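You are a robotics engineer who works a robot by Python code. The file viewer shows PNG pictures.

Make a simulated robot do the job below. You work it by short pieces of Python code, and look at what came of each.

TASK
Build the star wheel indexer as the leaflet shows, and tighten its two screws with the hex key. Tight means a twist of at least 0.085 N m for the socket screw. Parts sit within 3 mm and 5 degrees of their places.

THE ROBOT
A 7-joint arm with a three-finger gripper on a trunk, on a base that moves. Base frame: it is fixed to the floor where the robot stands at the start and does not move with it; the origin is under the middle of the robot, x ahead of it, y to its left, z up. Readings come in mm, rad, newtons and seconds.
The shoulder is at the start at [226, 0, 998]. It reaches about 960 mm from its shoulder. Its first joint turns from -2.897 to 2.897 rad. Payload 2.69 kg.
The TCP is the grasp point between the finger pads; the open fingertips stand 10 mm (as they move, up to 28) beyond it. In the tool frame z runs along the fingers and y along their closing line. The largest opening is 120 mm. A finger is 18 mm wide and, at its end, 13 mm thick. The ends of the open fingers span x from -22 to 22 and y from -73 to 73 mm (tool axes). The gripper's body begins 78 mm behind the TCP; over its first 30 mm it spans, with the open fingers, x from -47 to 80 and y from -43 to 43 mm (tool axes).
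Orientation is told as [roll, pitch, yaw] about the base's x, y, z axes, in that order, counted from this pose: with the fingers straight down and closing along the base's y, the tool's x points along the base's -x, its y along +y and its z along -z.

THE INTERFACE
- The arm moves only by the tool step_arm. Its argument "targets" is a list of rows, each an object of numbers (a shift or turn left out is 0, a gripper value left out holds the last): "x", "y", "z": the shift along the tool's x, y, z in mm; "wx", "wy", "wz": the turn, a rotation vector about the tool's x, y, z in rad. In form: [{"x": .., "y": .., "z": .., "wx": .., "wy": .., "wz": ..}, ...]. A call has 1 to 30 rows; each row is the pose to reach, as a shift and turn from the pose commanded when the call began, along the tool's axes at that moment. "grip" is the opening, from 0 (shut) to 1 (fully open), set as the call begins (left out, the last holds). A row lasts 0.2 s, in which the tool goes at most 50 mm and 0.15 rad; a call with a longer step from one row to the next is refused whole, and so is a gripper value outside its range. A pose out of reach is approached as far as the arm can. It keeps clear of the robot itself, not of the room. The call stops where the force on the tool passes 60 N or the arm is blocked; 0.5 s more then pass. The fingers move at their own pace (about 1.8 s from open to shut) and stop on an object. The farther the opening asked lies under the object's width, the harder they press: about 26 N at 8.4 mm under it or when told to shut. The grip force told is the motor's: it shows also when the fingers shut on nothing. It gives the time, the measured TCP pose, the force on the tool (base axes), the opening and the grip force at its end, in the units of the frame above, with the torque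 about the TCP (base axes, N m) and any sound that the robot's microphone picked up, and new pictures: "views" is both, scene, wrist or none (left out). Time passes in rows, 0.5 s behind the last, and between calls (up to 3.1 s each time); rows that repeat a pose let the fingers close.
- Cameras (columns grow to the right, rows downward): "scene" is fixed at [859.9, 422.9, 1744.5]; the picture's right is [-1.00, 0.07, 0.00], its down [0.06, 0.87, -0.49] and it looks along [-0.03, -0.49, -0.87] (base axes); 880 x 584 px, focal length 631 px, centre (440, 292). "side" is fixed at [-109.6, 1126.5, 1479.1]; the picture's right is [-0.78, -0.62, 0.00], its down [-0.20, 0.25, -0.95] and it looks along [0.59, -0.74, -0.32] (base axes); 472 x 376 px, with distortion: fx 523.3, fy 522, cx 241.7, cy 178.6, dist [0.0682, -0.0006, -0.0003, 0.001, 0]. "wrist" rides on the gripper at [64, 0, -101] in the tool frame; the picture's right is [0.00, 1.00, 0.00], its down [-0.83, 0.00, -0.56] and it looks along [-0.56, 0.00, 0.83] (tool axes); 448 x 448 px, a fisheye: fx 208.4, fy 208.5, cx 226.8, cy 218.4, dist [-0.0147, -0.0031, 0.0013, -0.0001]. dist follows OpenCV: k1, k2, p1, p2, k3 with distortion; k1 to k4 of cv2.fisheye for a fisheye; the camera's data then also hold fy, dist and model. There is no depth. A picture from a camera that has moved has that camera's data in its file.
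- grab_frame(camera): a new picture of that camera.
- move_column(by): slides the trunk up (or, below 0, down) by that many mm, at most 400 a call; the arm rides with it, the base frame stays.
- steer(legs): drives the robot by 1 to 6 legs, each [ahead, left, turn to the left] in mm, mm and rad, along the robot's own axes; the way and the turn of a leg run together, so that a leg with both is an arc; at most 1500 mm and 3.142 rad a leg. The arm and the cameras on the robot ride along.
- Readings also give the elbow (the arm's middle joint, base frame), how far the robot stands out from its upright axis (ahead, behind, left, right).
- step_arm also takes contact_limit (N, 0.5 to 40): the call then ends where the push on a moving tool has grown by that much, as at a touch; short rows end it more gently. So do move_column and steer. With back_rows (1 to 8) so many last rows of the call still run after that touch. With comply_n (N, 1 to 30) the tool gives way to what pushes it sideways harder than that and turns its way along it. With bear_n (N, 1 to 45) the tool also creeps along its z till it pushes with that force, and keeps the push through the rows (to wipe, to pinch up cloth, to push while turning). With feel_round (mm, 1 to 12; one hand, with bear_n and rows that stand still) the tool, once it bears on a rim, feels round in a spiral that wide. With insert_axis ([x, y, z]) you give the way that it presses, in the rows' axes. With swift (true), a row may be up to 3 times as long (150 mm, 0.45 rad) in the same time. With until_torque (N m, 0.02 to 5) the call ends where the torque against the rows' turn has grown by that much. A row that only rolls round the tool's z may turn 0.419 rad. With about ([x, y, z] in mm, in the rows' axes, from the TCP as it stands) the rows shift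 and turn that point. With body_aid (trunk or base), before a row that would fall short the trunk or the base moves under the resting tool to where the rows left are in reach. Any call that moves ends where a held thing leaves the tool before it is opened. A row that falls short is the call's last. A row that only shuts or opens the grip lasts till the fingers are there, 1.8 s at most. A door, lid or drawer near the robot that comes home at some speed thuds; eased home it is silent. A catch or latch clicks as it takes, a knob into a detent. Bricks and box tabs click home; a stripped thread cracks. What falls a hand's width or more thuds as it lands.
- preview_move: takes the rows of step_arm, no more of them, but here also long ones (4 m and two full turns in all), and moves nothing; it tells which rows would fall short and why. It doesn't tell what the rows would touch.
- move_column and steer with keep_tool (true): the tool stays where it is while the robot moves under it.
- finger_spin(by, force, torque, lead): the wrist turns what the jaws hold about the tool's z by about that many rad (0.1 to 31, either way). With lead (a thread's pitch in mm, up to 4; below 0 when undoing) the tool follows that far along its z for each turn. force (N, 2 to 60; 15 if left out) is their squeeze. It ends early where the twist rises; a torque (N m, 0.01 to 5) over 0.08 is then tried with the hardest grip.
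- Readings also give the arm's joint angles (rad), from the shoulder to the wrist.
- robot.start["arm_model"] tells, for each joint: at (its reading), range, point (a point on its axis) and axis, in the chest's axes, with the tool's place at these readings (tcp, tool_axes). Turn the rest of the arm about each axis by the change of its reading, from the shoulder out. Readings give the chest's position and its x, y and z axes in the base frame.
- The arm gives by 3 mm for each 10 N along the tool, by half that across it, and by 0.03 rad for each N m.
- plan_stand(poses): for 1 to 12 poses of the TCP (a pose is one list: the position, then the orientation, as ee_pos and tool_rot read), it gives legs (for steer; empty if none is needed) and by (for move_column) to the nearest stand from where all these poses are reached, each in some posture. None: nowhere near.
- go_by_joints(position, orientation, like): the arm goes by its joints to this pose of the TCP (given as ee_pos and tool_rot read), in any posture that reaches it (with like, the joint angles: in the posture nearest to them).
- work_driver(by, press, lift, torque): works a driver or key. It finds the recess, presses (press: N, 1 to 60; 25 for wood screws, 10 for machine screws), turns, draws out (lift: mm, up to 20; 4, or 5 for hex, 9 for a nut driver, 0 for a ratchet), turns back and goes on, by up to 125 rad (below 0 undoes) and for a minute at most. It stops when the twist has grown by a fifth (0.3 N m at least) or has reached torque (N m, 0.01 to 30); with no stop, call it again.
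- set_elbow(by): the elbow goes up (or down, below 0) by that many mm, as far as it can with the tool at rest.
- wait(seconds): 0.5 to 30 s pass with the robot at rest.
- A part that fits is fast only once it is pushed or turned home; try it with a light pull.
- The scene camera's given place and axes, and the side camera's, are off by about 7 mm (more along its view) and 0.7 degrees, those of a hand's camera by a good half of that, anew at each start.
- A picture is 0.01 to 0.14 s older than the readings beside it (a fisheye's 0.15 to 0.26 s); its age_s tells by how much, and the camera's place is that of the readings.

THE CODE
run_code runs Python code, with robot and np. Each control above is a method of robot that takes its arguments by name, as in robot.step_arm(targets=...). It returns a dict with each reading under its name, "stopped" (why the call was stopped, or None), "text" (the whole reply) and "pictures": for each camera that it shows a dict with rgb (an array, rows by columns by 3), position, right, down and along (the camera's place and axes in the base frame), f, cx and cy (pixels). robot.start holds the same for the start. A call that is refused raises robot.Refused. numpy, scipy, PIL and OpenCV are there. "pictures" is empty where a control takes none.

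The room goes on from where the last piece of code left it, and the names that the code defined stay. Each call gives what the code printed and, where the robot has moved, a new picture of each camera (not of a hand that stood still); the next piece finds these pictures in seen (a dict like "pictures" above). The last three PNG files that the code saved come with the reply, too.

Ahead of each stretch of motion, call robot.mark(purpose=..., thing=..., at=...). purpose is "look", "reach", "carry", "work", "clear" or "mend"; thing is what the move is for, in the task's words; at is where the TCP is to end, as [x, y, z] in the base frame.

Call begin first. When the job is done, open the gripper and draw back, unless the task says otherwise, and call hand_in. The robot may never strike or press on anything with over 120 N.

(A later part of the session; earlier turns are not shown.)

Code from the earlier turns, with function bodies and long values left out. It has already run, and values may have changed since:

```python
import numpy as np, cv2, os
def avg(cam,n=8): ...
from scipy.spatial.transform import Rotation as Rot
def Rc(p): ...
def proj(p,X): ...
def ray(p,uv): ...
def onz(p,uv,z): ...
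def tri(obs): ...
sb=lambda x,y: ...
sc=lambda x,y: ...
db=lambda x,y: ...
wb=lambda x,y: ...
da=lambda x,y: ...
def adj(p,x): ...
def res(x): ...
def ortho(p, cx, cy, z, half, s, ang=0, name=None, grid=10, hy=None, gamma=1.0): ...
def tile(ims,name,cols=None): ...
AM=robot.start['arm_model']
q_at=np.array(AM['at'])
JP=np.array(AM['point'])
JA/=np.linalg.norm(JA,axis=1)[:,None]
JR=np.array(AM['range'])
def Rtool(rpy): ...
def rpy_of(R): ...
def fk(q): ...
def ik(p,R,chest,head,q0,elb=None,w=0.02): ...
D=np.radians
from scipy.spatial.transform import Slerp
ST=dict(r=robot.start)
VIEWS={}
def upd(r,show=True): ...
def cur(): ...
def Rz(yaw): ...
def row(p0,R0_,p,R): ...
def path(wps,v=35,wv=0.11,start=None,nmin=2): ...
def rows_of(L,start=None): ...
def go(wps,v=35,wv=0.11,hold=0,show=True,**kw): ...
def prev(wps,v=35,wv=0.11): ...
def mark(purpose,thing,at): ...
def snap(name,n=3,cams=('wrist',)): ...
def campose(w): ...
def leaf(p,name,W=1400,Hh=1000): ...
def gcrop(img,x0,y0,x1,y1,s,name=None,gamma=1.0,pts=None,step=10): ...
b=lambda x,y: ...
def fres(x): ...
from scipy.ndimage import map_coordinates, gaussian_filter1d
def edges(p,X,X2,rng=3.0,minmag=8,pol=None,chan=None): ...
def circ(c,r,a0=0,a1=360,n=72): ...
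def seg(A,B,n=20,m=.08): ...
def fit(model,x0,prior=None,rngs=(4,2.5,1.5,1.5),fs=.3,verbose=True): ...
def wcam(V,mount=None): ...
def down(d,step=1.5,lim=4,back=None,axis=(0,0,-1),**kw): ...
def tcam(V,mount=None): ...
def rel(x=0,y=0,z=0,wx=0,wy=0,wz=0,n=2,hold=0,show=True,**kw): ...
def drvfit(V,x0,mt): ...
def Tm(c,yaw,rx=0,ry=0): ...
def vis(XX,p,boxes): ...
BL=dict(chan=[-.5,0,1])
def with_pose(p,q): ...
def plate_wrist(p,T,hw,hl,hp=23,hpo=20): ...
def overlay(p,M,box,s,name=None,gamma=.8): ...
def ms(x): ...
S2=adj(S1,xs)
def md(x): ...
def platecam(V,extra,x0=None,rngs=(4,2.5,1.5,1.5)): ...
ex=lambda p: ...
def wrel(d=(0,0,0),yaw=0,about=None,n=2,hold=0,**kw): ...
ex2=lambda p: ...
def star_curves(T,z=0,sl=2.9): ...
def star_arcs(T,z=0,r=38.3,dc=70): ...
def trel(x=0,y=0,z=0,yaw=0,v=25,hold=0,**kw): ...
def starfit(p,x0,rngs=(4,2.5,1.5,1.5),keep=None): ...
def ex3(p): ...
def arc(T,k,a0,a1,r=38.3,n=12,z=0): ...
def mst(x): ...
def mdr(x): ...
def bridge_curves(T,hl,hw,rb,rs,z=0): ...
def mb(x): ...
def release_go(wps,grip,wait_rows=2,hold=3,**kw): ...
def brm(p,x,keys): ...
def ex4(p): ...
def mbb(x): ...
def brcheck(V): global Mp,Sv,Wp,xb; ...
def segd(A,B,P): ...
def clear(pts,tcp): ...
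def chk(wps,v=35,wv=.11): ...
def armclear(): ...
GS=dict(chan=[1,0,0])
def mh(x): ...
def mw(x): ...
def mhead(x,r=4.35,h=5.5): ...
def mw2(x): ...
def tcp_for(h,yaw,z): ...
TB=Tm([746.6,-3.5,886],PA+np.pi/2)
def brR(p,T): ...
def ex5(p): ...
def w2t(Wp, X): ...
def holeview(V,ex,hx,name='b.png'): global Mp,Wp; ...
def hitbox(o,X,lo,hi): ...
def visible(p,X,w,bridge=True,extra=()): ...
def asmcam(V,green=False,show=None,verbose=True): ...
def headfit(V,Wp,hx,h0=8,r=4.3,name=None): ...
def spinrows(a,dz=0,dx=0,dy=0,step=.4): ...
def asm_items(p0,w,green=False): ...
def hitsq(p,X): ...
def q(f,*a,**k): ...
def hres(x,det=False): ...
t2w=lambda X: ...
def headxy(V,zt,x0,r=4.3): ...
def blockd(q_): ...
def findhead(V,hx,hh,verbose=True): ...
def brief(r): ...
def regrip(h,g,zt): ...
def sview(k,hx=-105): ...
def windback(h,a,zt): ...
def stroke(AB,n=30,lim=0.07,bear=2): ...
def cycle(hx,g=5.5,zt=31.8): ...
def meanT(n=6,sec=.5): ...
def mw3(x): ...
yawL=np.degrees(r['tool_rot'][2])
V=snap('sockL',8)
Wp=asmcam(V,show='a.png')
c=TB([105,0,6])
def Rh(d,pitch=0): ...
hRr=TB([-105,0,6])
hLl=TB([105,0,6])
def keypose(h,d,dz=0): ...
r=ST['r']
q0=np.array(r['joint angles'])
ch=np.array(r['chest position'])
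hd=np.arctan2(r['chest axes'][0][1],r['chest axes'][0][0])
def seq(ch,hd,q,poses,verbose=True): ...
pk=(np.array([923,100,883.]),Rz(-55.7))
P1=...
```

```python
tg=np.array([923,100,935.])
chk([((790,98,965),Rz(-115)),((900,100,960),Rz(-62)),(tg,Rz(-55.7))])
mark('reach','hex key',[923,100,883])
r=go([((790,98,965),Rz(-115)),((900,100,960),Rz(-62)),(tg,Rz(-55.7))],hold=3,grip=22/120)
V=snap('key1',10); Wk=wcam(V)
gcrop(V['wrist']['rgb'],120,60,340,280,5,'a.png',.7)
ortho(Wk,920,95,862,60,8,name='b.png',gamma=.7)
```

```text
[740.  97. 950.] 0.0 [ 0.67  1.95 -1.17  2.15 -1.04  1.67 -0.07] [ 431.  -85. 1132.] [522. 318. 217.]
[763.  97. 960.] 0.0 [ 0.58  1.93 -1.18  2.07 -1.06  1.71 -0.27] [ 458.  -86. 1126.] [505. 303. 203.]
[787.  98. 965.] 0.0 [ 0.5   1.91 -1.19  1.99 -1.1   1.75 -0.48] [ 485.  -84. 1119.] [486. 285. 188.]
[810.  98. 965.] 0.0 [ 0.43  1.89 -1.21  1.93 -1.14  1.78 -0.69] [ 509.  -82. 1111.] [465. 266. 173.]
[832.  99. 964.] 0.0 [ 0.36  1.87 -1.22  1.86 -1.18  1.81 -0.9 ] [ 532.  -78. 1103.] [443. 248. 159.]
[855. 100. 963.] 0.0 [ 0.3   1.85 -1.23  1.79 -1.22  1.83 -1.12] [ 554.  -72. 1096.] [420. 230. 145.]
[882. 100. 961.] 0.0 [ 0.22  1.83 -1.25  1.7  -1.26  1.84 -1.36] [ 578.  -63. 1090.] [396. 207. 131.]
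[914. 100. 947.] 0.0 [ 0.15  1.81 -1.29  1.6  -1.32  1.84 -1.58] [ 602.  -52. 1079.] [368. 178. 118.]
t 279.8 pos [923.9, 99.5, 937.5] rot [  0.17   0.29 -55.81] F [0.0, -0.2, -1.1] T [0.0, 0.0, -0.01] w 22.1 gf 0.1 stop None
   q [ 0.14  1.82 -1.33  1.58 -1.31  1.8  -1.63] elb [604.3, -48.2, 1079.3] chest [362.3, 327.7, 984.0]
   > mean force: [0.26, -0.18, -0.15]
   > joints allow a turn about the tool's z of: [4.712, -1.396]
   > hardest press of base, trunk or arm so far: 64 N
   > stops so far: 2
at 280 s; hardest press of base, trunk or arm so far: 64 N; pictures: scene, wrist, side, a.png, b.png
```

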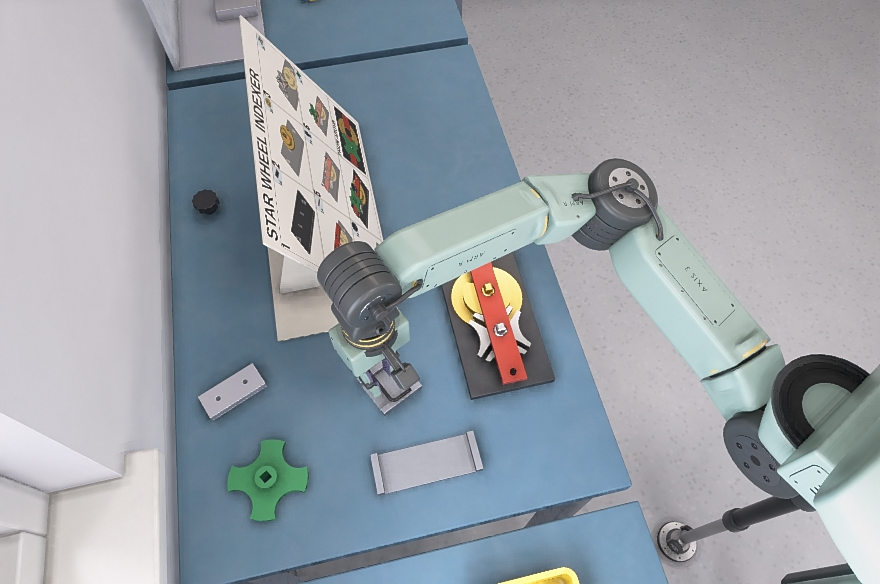

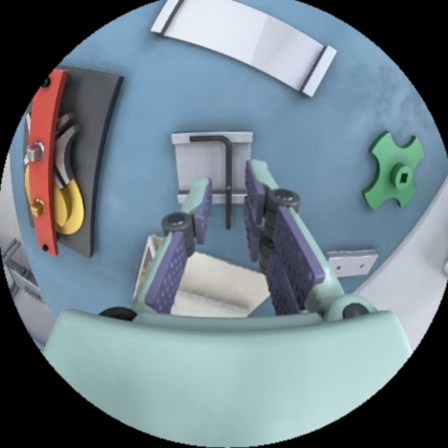

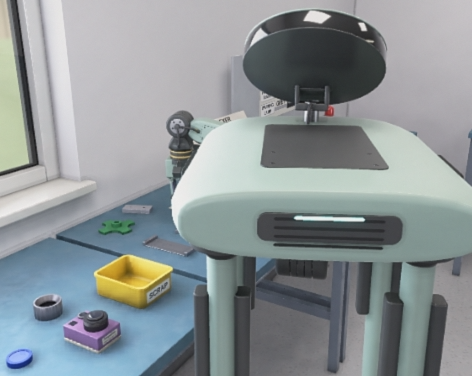

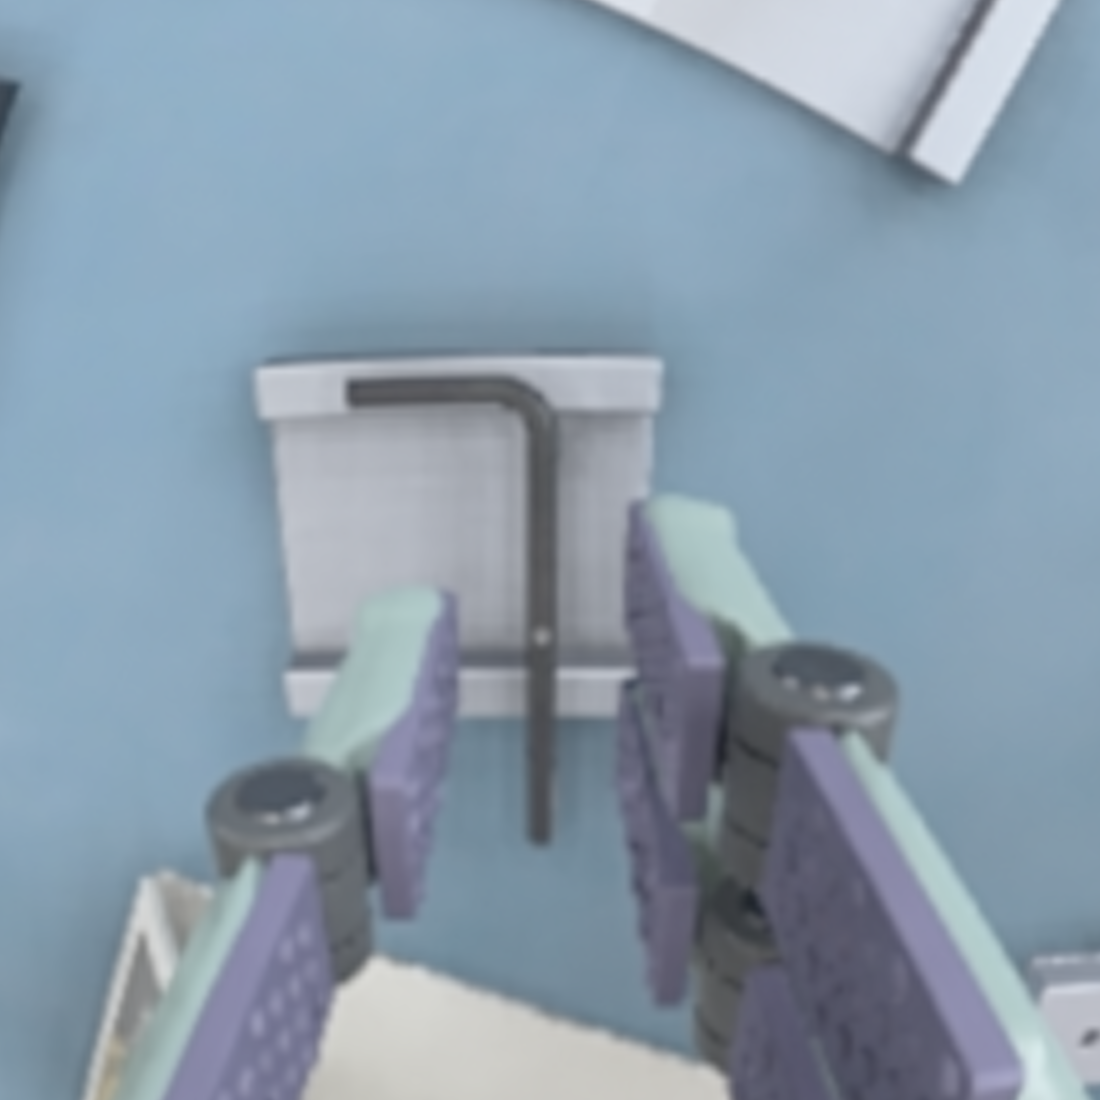

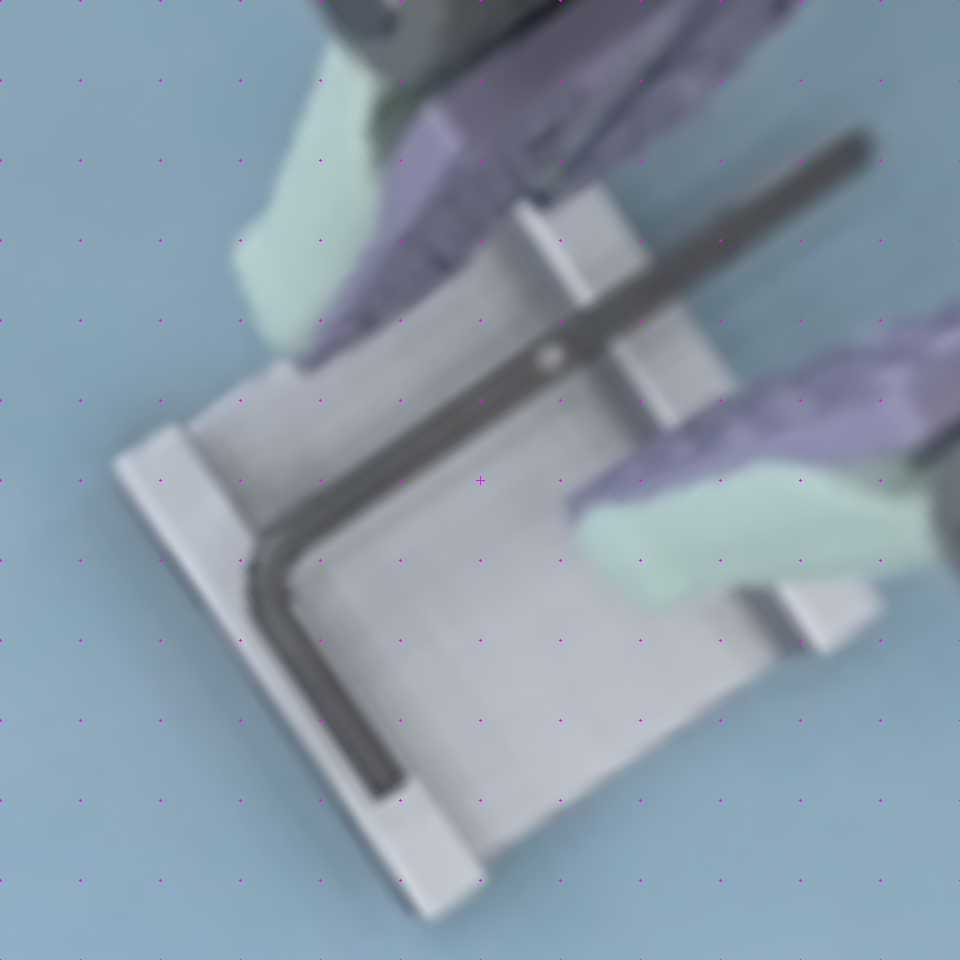

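```python
print([ (k,[c for c in v if c in('scene','wrist','side')]) for k,v in VIEWS.items()])
V=VIEWS['key1']; Wp=asmcam(V,green=False,show=None)
u,v=proj(S2,[915,90,860])[0]; gcrop(S2['rgb'],u-45,v-45,u+45,v+45,10,'a.png',.8)
gcrop(V['wrist']['rgb'],165,120,265,240,9,'b.png',.8)
```

```text
[('start', ['wrist', 'scene', 'side']), ('A0', ['wrist', 'scene']), ('drv1', ['wrist', 'scene', 'side']), ('drv2', ['wrist', 'scene']), ('drv3', ['wrist']), ('drv4', ['wrist', 'scene', 'side']), ('drv5', ['wrist', 'scene', 'side']), ('drv6', ['wrist', 'scene']), ('star1', ['wrist', 'scene']), ('star2', ['wrist']), ('star3', ['wrist', 'scene', 'side']), ('star4', ['wrist', 'scene']), ('star5', ['wrist', 'scene']), ('br1', ['wrist', 'scene']), ('br2', ['wrist']), ('br3', ['wrist', 'scene', 'side']), ('br4', ['wrist', 'scene']), ('br5', ['wrist', 'scene']), ('br6', ['wrist', 'scene']), ('s1', ['wrist', 'scene']), ('s2', ['wrist']), ('s3', ['wrist']), ('s4', ['wrist', 'scene']), ('s5', ['wrist', 'scene']), ('s6', ['wrist', 'scene']), ('s7', ['wrist', 'scene']), ('s8', ['wrist', 'scene']), ('s9', ['wrist', 'scene']), ('s10', ['wrist', 'scene']), ('s11', ['wrist']), ('s12', ['wrist']), ('s13', ['wrist']), ('s14', ['wrist', 'scene']), ('s15', ['wrist']), ('s16', ['wrist']), ('s17', ['wrist', 'scene']), ('s18', ['wrist']), ('s19', ['wrist']), ('s20', ['wrist', 'scene']), ('s21', ['wrist']), ('s22', ['wrist', 'scene']), ('s23', ['wrist']), ('s24', ['wrist', 'scene']), ('s25', ['wrist']), ('sR_end', ['wrist', 'scene']), ('sR_done', ['wrist', 'scene']), ('t1', ['wrist', 'scene']), ('t2', ['wrist']), ('t3', ['wrist', 'scene']), ('t4', ['wrist']), ('s26', ['wrist', 'scene']), ('s27', ['wrist']), ('s28', ['wrist', 'scene']), ('s29', ['wrist']), ('s30', ['wrist', 'scene']), ('s31', ['wrist']), ('s32',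 ['wrist', 'scene']), ('s33', ['wrist']), ('s34', ['wrist', 'scene']), ('s35', ['wrist']), ('tL_end', ['wrist', 'scene']), ('sockL', ['wrist']), ('key1', ['wrist'])]
n 196 rms px 0.1424116009349916
corr(hand axes) [-2.82  2.09  1.67] [0.3  0.7  0.44] sd [0.38 0.36 0.48]
at 280 s; hardest press of base, trunk or arm so far: 64 N; pictures: a.png, b.png
```

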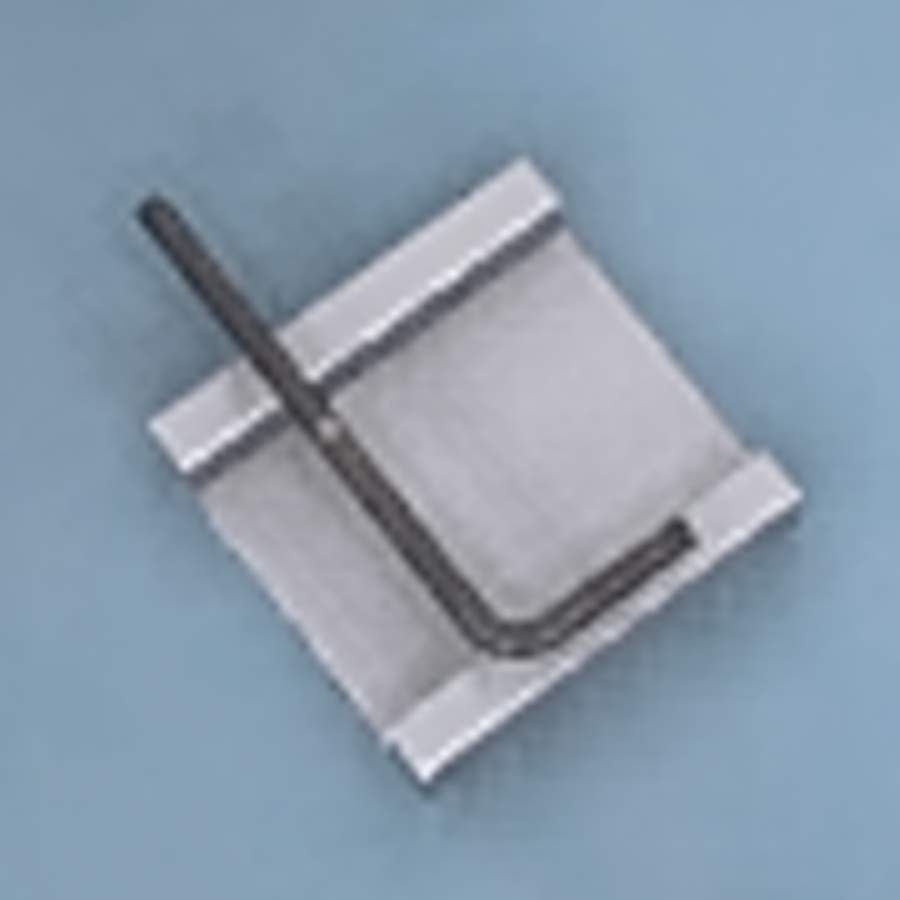

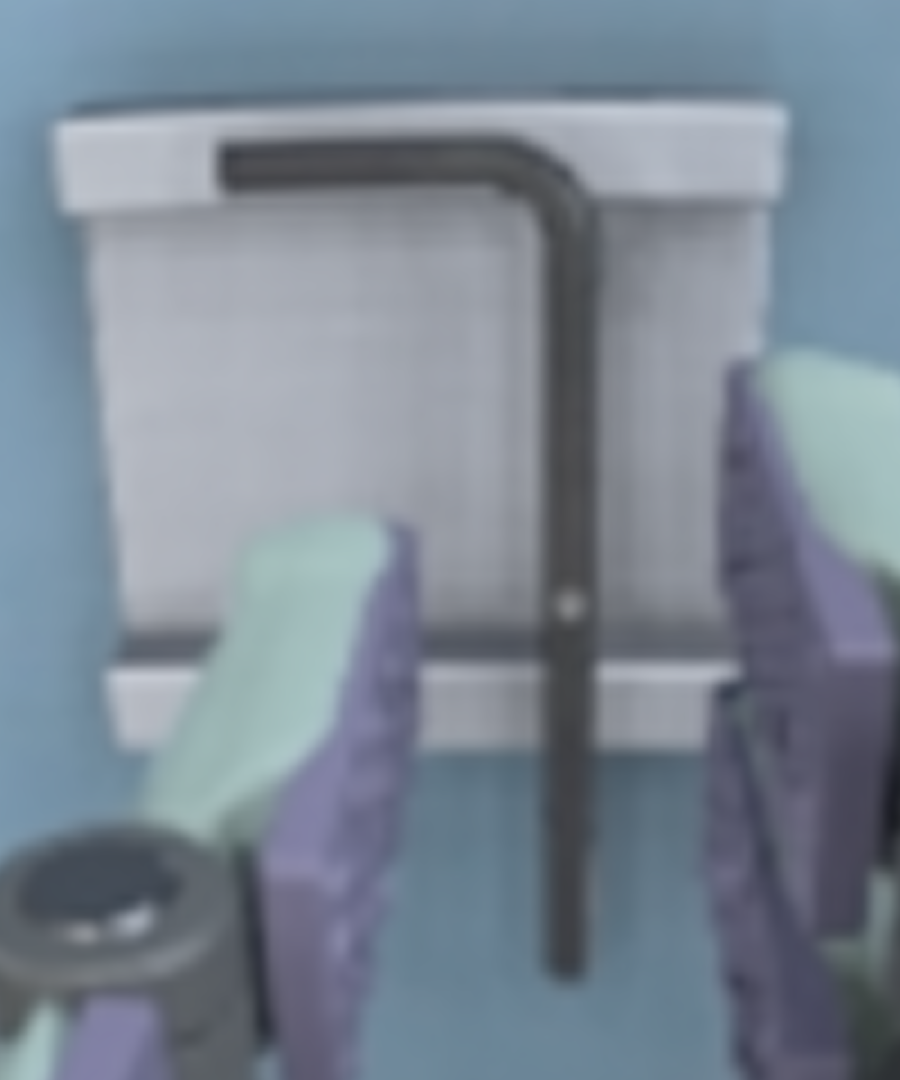

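```python
Sc=dict(S2); Sc['rgb']=np.mean([VIEWS[k]['scene']['rgb'] for k in('s26','s28','s30','s32','s34','tL_end')],0)
def sil(T,cam,A,B,r,n=14,m=.05):
    A=T(np.array(A,float));B=T(np.array(B,float)); u=(B-A)/np.linalg.norm(B-A); v=(A+B)/2-cam['position']; w=np.cross(u,v); w/=np.linalg.norm(w)
    return [seg(A+s*r*w,B+s*r*w,n,m) for s in(-1,1)]
def keymodel(x,cams):
    T=Tm([x[0],x[1],0],D(x[2])); zk,r,Lt,Ls,a0,a1,b0,b1,c0,c1,zr,zf=x[3:15]; M=[]
    for cam in cams:
        wr=cam.get('model')=='fisheye'
        for A,B in(([10,0,zk],[40,0,zk]),([66,0,zk],[Lt-3,0,zk]),([0,-10,zk],[0,-Ls+2,zk])):
            for XX in sil(T,cam,A,B,r+(0 if wr else x[15])): M.append((cam,XX,GS))
        M.append((cam,T(seg([-1,-Ls,zk],[1,-Ls,zk],3)),GS)); M.append((cam,T(seg([Lt,-.7,zk+2],[Lt,.7,zk+2],3)),GS))
        for a,(l,h) in((a0,(c0,c1)),(a1,(c0,-Ls-3)),(a1,(6,c1)),(b0,(-18,-5)),(b1,(-18,-5)),(b0,(5,12)),(b1,(5,12))):
            M.append((cam,T(seg([a,l,zr],[a,h,zr],8)),GS if a in(a1,b0) else BL if False else GS))
        for c in(c0,c1):
            M.append((cam,T(seg([a0,c,zr],[a1,c,zr],4,.2)),GS))
            if c==c0 or not wr: M.append((cam,T(seg([b0,c,zr],[b1,c,zr],4,.2)),GS))
            M.append((cam,T(seg([a1+4,c,zf],[a1+(18 if wr and c==c1 else 40),c,zf],8)),GS))
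        M.append((cam,T(seg([b0,-18,zf],[b0,-6,zf],6)),dict(pol=None,**GS)))
    return M
x0=[906.7,124.3,-55.7,861,2.7,92,35,-5,5,55,65,-51,19,858.5,851,0]
xk=fit(lambda x:keymodel(x,[Wp,Sc]),x0,prior=lambda x:np.r_[(x-np.array(x0))/8],rngs=(3,2,1.5,1.2))
print(np.round(xk,2)); print(fit.sd.round(2))
M=keymodel(xk,[Wp,Sc]); overlay(V['wrist'],M,(165,120,265,240),9,'a.png'); u,v=proj(S2,[915,90,860])[0]; overlay(Sc,M,(u-45,v-45,u+45,v+45),10,'b.png')
```

```text
n 333 rms px 0.21401539192423527
[908.06 126.64 -56.02 872.72   2.32  89.12  33.19  -3.42   5.55  55.27
  65.46 -48.83  19.16 860.97 861.18   0.35]
[0.08 0.11 0.06 0.52 0.04 0.31 0.27 0.17 0.18 0.28 0.31 0.18 0.12 0.55
 0.58 0.07]
at 280 s; hardest press of base, trunk or arm so far: 64 N; pictures: a.png, b.png
```

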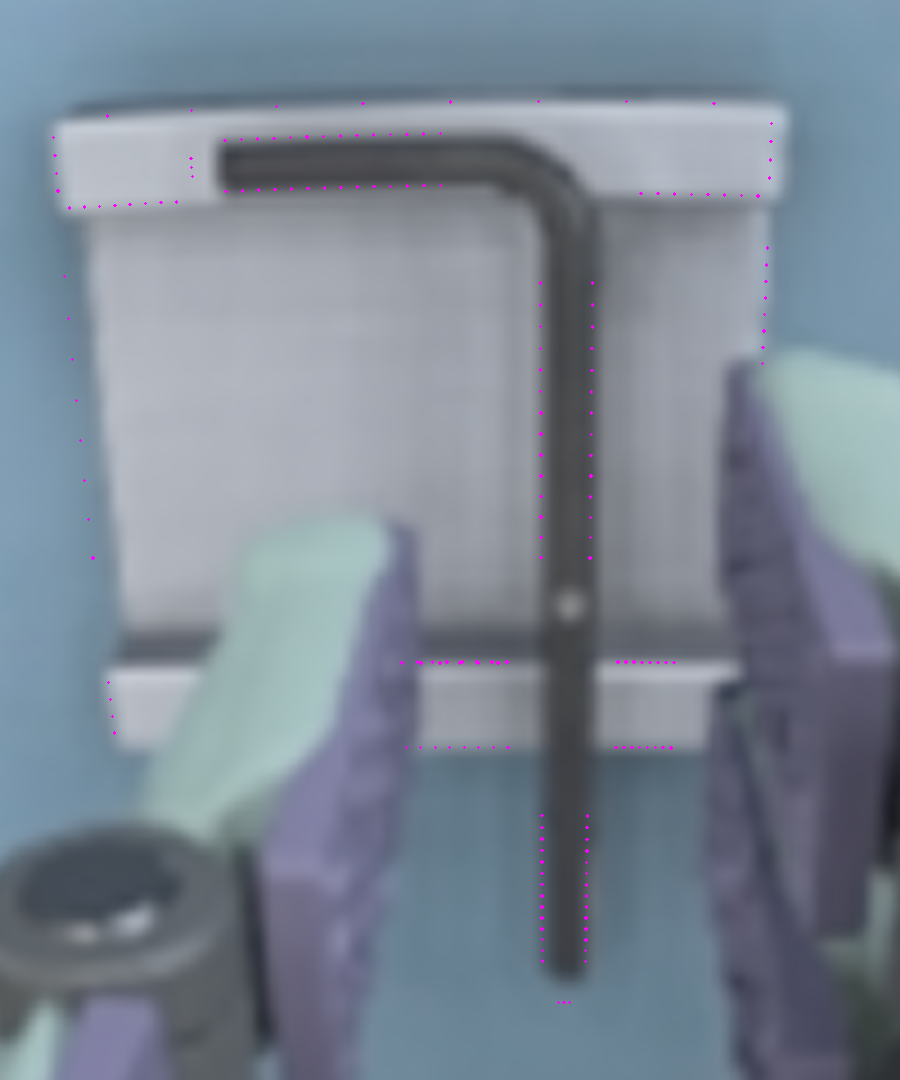

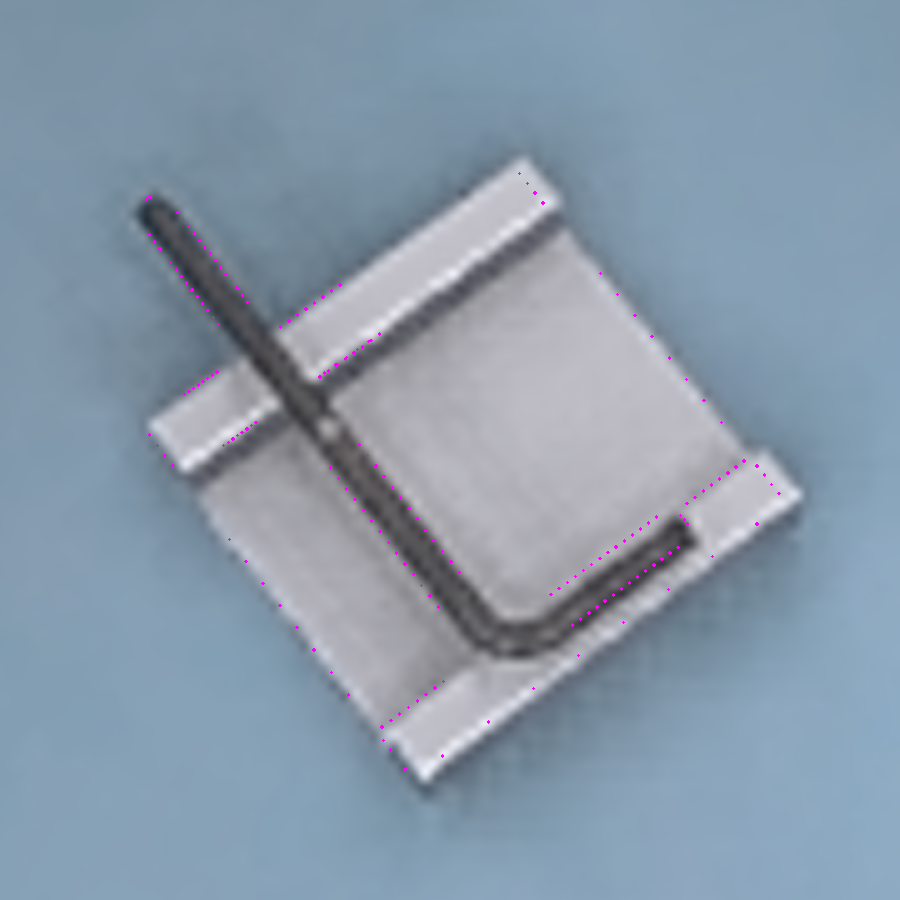

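```python
def km(y,cams):
    x=np.r_[y[:3],860.5,y[3:12],858,y[12],0]; return keymodel(x,cams)
y0=np.array([906.7,124.3,-55.7,2.7,92,33,-5,5,55,65,-51,19,850.5])
Wn=wcam(V)
for cam,nm in((Wp,'a.png'),(Sc,'b.png')):
    y=fit(lambda y:km(y,[cam]),y0,prior=lambda y:np.r_[(y-y0)/6],rngs=(4,3,2,1.5,1.2)); print(np.round(y,2))
    if cam is Wp: yw=y; overlay(V['wrist'],km(y,[cam]),(165,120,265,240),9,nm)
    else: ys=y; overlay(Sc,km(y,[cam]),(u-45,v-45,u+45,v+45),10,nm)
T=Tm([yw[0],yw[1],0],D(yw[2]))
for nm,X in(('corner',[0,0,860.5]),('tip',[yw[4],0,860.5]),('railA',[yw[7],0,858]),('railB',[yw[8],0,858]),('mid',[(yw[7]+yw[8])/2,0,860.5]),('short',[0,-yw[5],860.5])):
    print(nm,T(np.array(X,float)),w2t(Wp,T(np.array(X,float))))
```

```text
n 161 rms px 0.15364332388073754
[909.64 124.83 -56.12   2.59  92.74  33.6   -5.22   3.93  54.35  64.83
 -49.83  19.48 858.06]
n 183 rms px 0.1362107298283165
[907.58 123.64 -55.8    2.73  92.02  33.3   -5.67   3.59  54.27  64.08
 -49.66  20.19 856.87]
corner [909.64 124.83 860.5 ] [29.26  1.31 75.05]
tip [961.34  47.84 860.5 ] [-63.47   1.51  73.45]
railA [911.83 121.57 858.  ] [25.28  1.33 77.48]
railB [939.94  79.71 858.  ] [-25.12   1.43  76.61]
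mid [925.88 100.64 860.5 ] [ 0.12  1.37 74.55]
short [881.74 106.1  860.5 ] [ 29.18 -32.29  75.12]
at 280 s; hardest press of base, trunk or arm so far: 64 N; pictures: a.png, b.png
```

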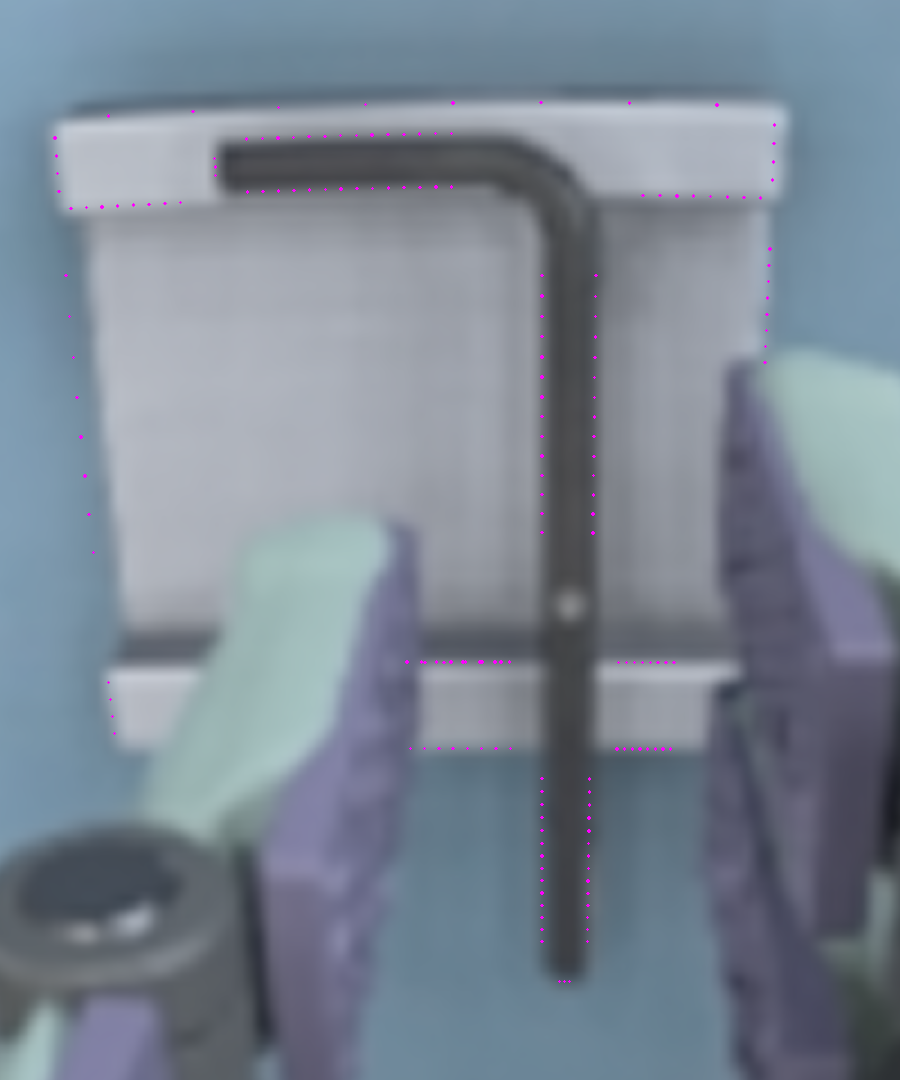

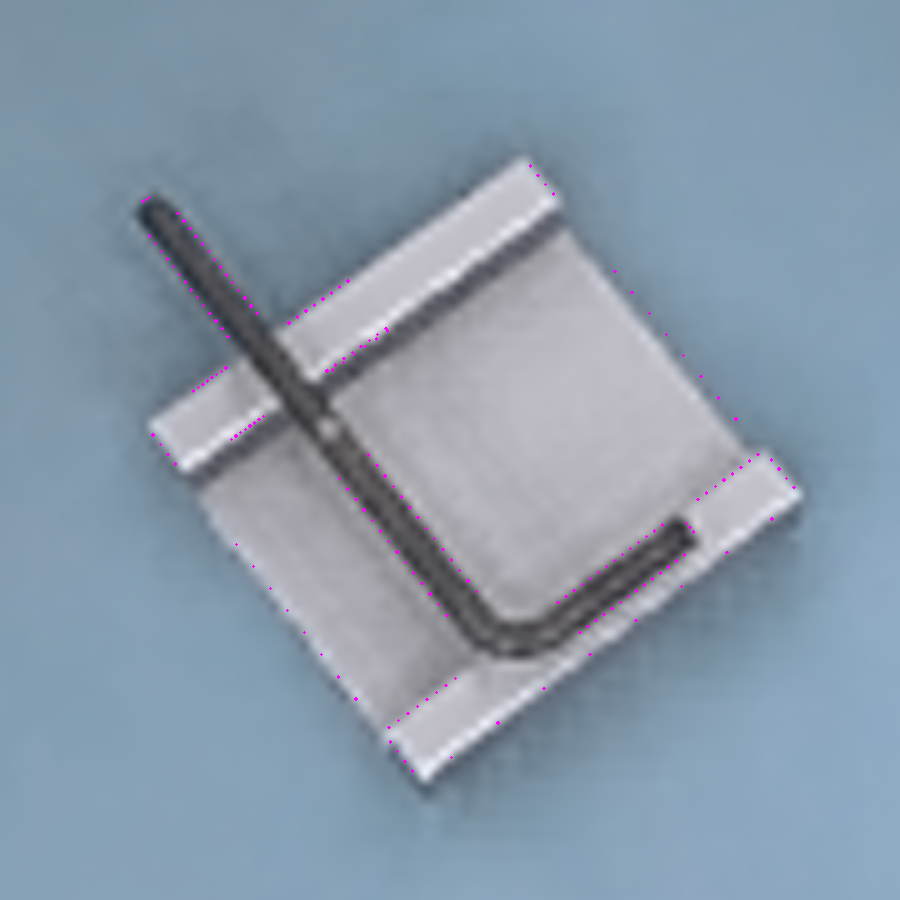

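```python
p,R=cur()
tg=p+R@np.array([-2.1,0.5,0])+[0,0,-44]
r=go([(tg,Rz(-55.9))],v=18,hold=3,grip=17/120)
V=snap('key2',12); Wp=asmcam(V)
y=fit(lambda y:km(y,[Wp]),yw,prior=lambda y:np.r_[(y[:3]-yw[:3])/5,(y[3:]-yw[3:])/.5],rngs=(4,3,2,1.5,1.2)); print(np.round(y,2))
overlay(V['wrist'],km(y,[Wp]),(150,120,280,280),7,'a.png')
T=Tm([y[0],y[1],0],D(y[2]))
for nm,X in(('corner',[0,0,860.5]),('tip',[y[4],0,860.5]),('railA',[y[7],0,858]),('railB',[y[8],0,858]),('mid',[(y[7]+y[8])/2,0,860.5]),('short',[0,-y[5],860.5])):
    print(nm,T(np.array(X,float)),w2t(Wp,T(np.array(X,float))))
a=V['wrist']['rgb']; gcrop(np.clip((a-30)*3,0,255),165,135,245,215,12,'b.png',1)
```

```text
t 281.5 pos [926.4, 99.4, 890.6] rot [ -0.06  -0.06 -55.98] F [0.1, 0.4, 0.1] T [-0.01, -0.01, 0.0] w 17.2 gf 0.0 stop None
   q [ 0.15  1.76 -1.39  1.63 -1.36  1.74 -1.62] elb [606.0, -58.6, 1060.5] chest [362.3, 327.7, 984.0]
   > mean force: [0.02, 0.17, -0.49]
   > joints allow a turn about the tool's z of: [4.712, -1.396]
   > hardest press of base, trunk or arm so far: 64 N
   > stops so far: 2
n 105 rms px 0.12020773563116156
corr(hand axes) [ 0.63  2.59 -0.02] [0.44 0.36 0.13] sd [0.65 0.83 0.74]
n 148 rms px 0.15784722968001658
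[910.02 127.28 -55.75   2.66  93.03  33.73  -5.52   3.54  54.34  64.38
 -49.98  20.3  858.08]
corner [910.02 127.28 860.5 ] [30.84  0.54 29.86]
tip [962.38  50.38 860.5 ] [-62.19   1.13  29.36]
railA [912.01 124.35 858.  ] [27.29  0.59 32.34]
railB [940.61  82.36 858.  ] [-23.51   0.91  32.07]
mid [926.31 103.36 860.5 ] [ 1.9   0.73 29.71]
short [882.14 108.29 860.5 ] [ 30.62 -33.19  30.15]
at 282 s; hardest press of base, trunk or arm so far: 64 N; pictures: scene, wrist, side, a.png, b.png
```

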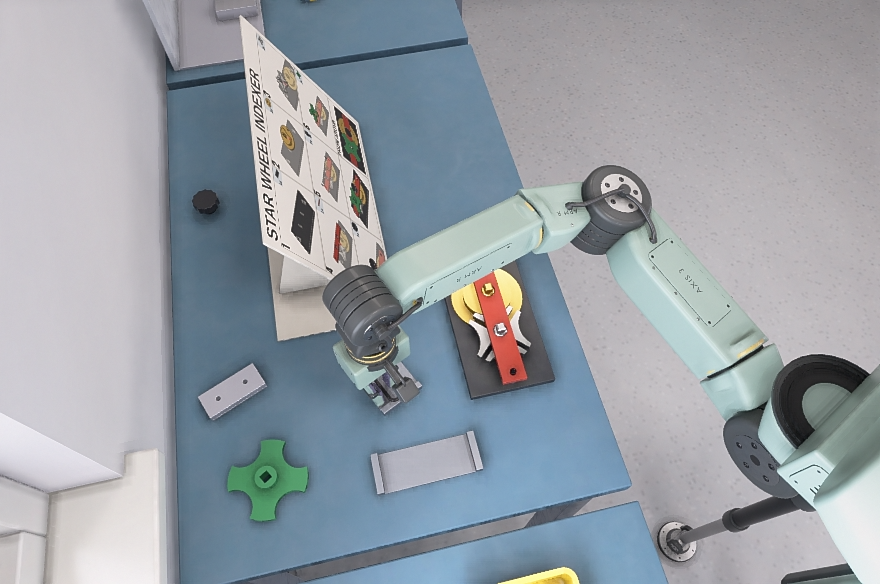

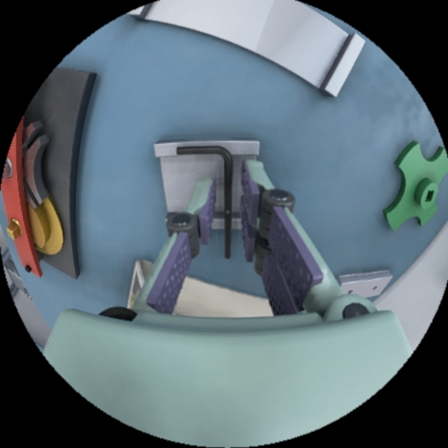

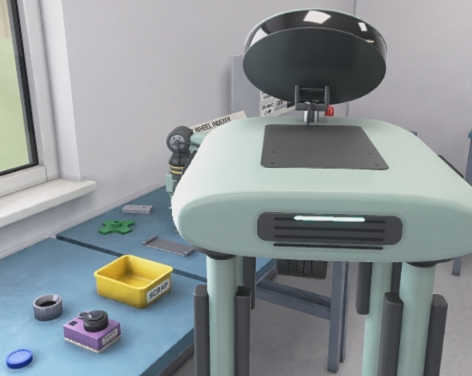

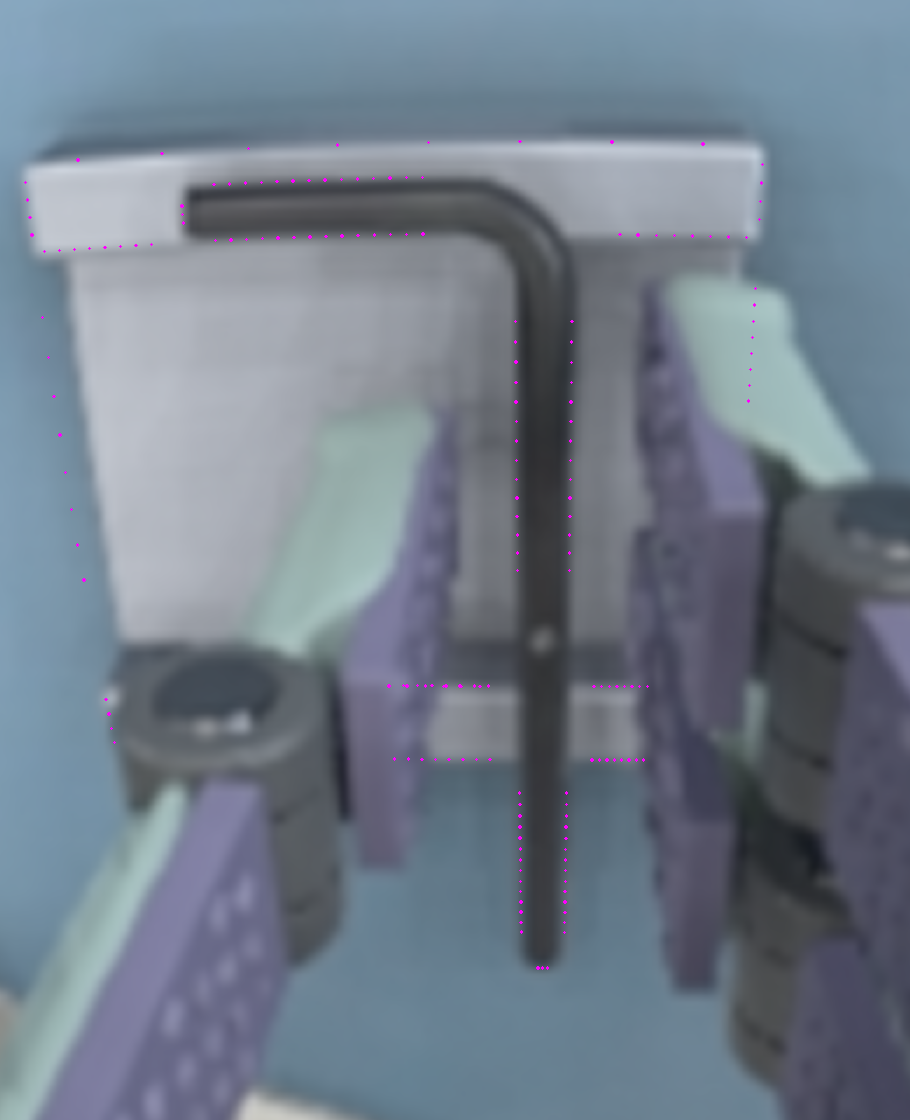

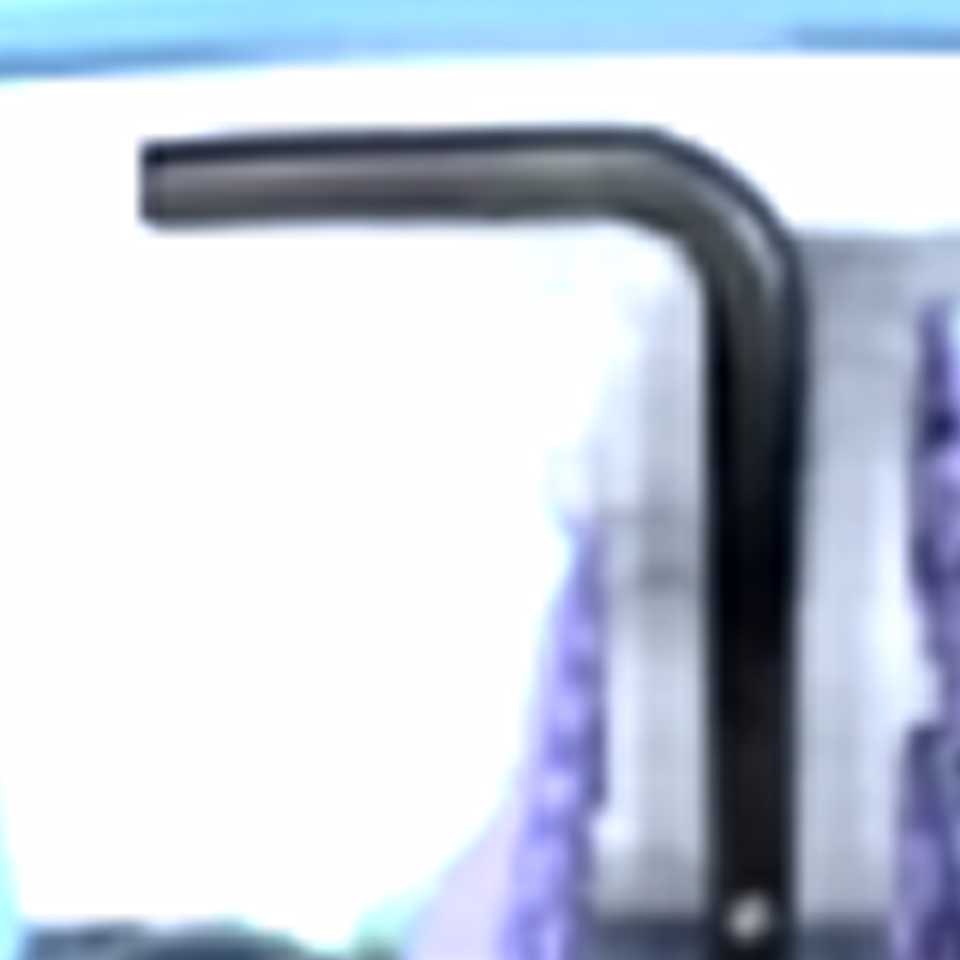

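```python
def width_prof(cam,T,A,B,zk=860.5,lin=True,half=7):
    A=T(np.array(A,float));B=T(np.array(B,float)); u=(B-A)/np.linalg.norm(B-A); v=(A+B)/2-cam['position']; w=np.cross(u,v); w/=np.linalg.norm(w)
    s=np.arange(-half,half+.01,.1); P=A+np.linspace(0,1,40)[:,None]*(B-A)
    uv=proj(cam,(P[:,None,:]+s[None,:,None]*w).reshape(-1,3)); g=np.asarray(cam['rgb'],float)[...,0]
    if lin: g=(g/255)**2.2*255
    pr=map_coordinates(g,[uv[:,1],uv[:,0]],order=3).reshape(40,-1).mean(0); d=np.gradient(gaussian_filter1d(pr,2))
    i=d[:len(s)//2].argmin(); j=d[len(s)//2:].argmax()+len(s)//2
    return round(s[i],2),round(s[j],2),round(s[j]-s[i],2),pr
for nm,cam,yy in(('w2',Wp,y),('w1',asmcam(VIEWS['key1'],verbose=False),yw),('sc',Sc,ys)):
    T=Tm([yy[0],yy[1],0],D(yy[2]))
    for lab,A,B in(('long a',[10,0,860.5],[25,0,860.5]),('long b',[25,0,860.5],[40,0,860.5]),('long c',[68,0,860.5],[80,0,860.5]),('long tip',[84,0,860.5],[90,0,860.5]),('short',[0,-12,860.5],[0,-31,860.5])):
        print(nm,lab,width_prof(cam,T,A,B,lin=False,half=5.5)[:3],width_prof(cam,T,A,B,half=5.5)[:3])
T=Tm([y[0],y[1],0],D(y[2]))
for A,B in(([8,0,860.5],[16,0,860.5]),([0,-12,860.5],[0,-31,860.5])): print(width_prof(Wp,T,A,B,lin=False,half=5)[3][::4].round())
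gcrop(V['wrist']['rgb'],215,240,240,265,30,'a.png',.7)
```

```text
w2 long a (np.float64(-2.7), np.float64(2.9), np.float64(5.6)) (np.float64(-2.8), np.float64(3.2), np.float64(6.0))
w2 long b (np.float64(-2.8), np.float64(2.7), np.float64(5.5)) (np.float64(-2.9), np.float64(2.8), np.float64(5.7))
w2 long c (np.float64(-2.4), np.float64(2.3), np.float64(4.7)) (np.float64(-2.6), np.float64(2.4), np.float64(5.0))
w2 long tip (np.float64(-2.6), np.float64(2.1), np.float64(4.7)) (np.float64(-2.7), np.float64(2.3), np.float64(5.0))
w2 short (np.float64(-2.6), np.float64(2.7), np.float64(5.3)) (np.float64(-2.8), np.float64(2.9), np.float64(5.7))
w1 long a (np.float64(-2.7), np.float64(2.9), np.float64(5.6)) (np.float64(-3.0), np.float64(3.0), np.float64(6.0))
w1 long b (np.float64(-2.8), np.float64(3.0), np.float64(5.8)) (np.float64(-3.0), np.float64(3.1), np.float64(6.1))
w1 long c (np.float64(-2.9), np.float64(2.5), np.float64(5.4)) (np.float64(-3.1), np.float64(2.6), np.float64(5.7))
w1 long tip (np.float64(-2.7), np.float64(2.4), np.float64(5.1)) (np.float64(-3.0), np.float64(2.6), np.float64(5.6))
w1 short (np.float64(-2.4), np.float64(2.4), np.float64(4.8)) (np.float64(-2.6), np.float64(2.6), np.float64(5.2))
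sc long a (np.float64(-2.7), np.float64(2.7), np.float64(5.4)) (np.float64(-2.8), np.float64(2.8), np.float64(5.6))
sc long b (np.float64(-2.8), np.float64(2.7), np.float64(5.5)) (np.float64(-2.9), np.float64(2.8), np.float64(5.7))
sc long c (np.float64(-2.7), np.float64(2.7), np.float64(5.4)) (np.float64(-2.7), np.float64(2.7), np.float64(5.4))
sc long tip (np.float64(-2.9), np.float64(2.6), np.float64(5.5)) (np.float64(-2.9), np.float64(2.7), np.float64(5.6))
sc short (np.float64(-2.5), np.float64(2.7), np.float64(5.2)) (np.float64(-2.6), np.float64(2.9), np.float64(5.5))
[96. 95. 95. 96. 96. 86. 63. 42. 33. 34. 39. 43. 44. 44. 45. 45. 43. 40.
 40. 45. 57. 70. 80. 84. 86. 87.]
[147. 139. 133. 129. 123. 108.  81.  56.  45.  52.  66.  73.  69.  63.
  59.  56.  53.  55.  66.  85. 107. 122. 128. 130. 130. 130.]
at 282 s; hardest press of base, trunk or arm so far: 64 N; pictures: a.png
```

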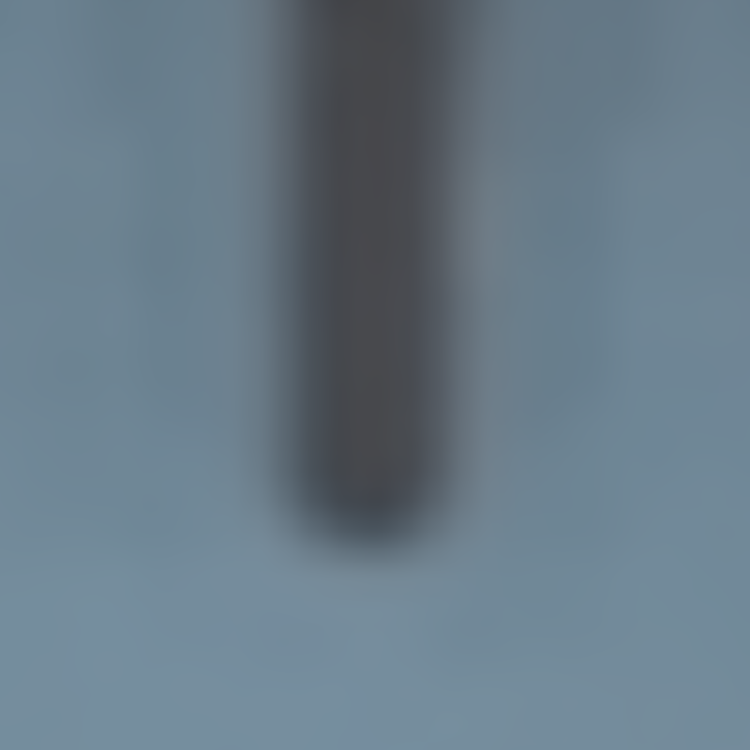

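```python
KEY0=dict(y=y.copy(),V=V)
r=down(9.5,step=2.4,lim=3)
KEY0['p'],KEY0['R']=cur()
if not r['stopped']:
    r=upd(robot.step_arm(targets=[dict()]*5,grip=0))
    V=snap('key3',12); KEY0['p'],KEY0['R']=cur()
    gcrop(V['wrist']['rgb'],150,120,280,280,7,'a.png',.7)
```

```text
t 282.7 pos [925.9, 99.4, 881.8] rot [ -0.06  -0.06 -55.98] F [-0.3, 0.4, 0.6] T [-0.01, 0.03, -0.02] w 17.2 gf 0.1 stop None
   q [ 0.15  1.75 -1.4   1.64 -1.38  1.73 -1.61] elb [602.8, -55.6, 1055.5] chest [362.3, 327.7, 984.0]
   > joints allow a turn about the tool's z of: [4.712, -1.396]
   > hardest press of base, trunk or arm so far: 64 N
   > stops so far: 2
t 284.7 pos [925.2, 98.6, 883.0] rot [ -0.06  -0.06 -55.98] F [-0.9, -0.4, -0.7] T [0.03, 0.0, -0.01] w 5.9 gf 24.4 stop None
   q [ 0.15  1.75 -1.4   1.64 -1.38  1.73 -1.61] elb [602.0, -60.0, 1056.1] chest [362.3, 327.7, 984.0]
   > mean force: [0.04, -0.26, -0.02]
   > joints allow a turn about the tool's z of: [4.712, -1.396]
   > hardest press of base, trunk or arm so far: 64 N
   > stops so far: 2
at 285 s; hardest press of base, trunk or arm so far: 64 N; pictures: scene, wrist, side, a.png
```

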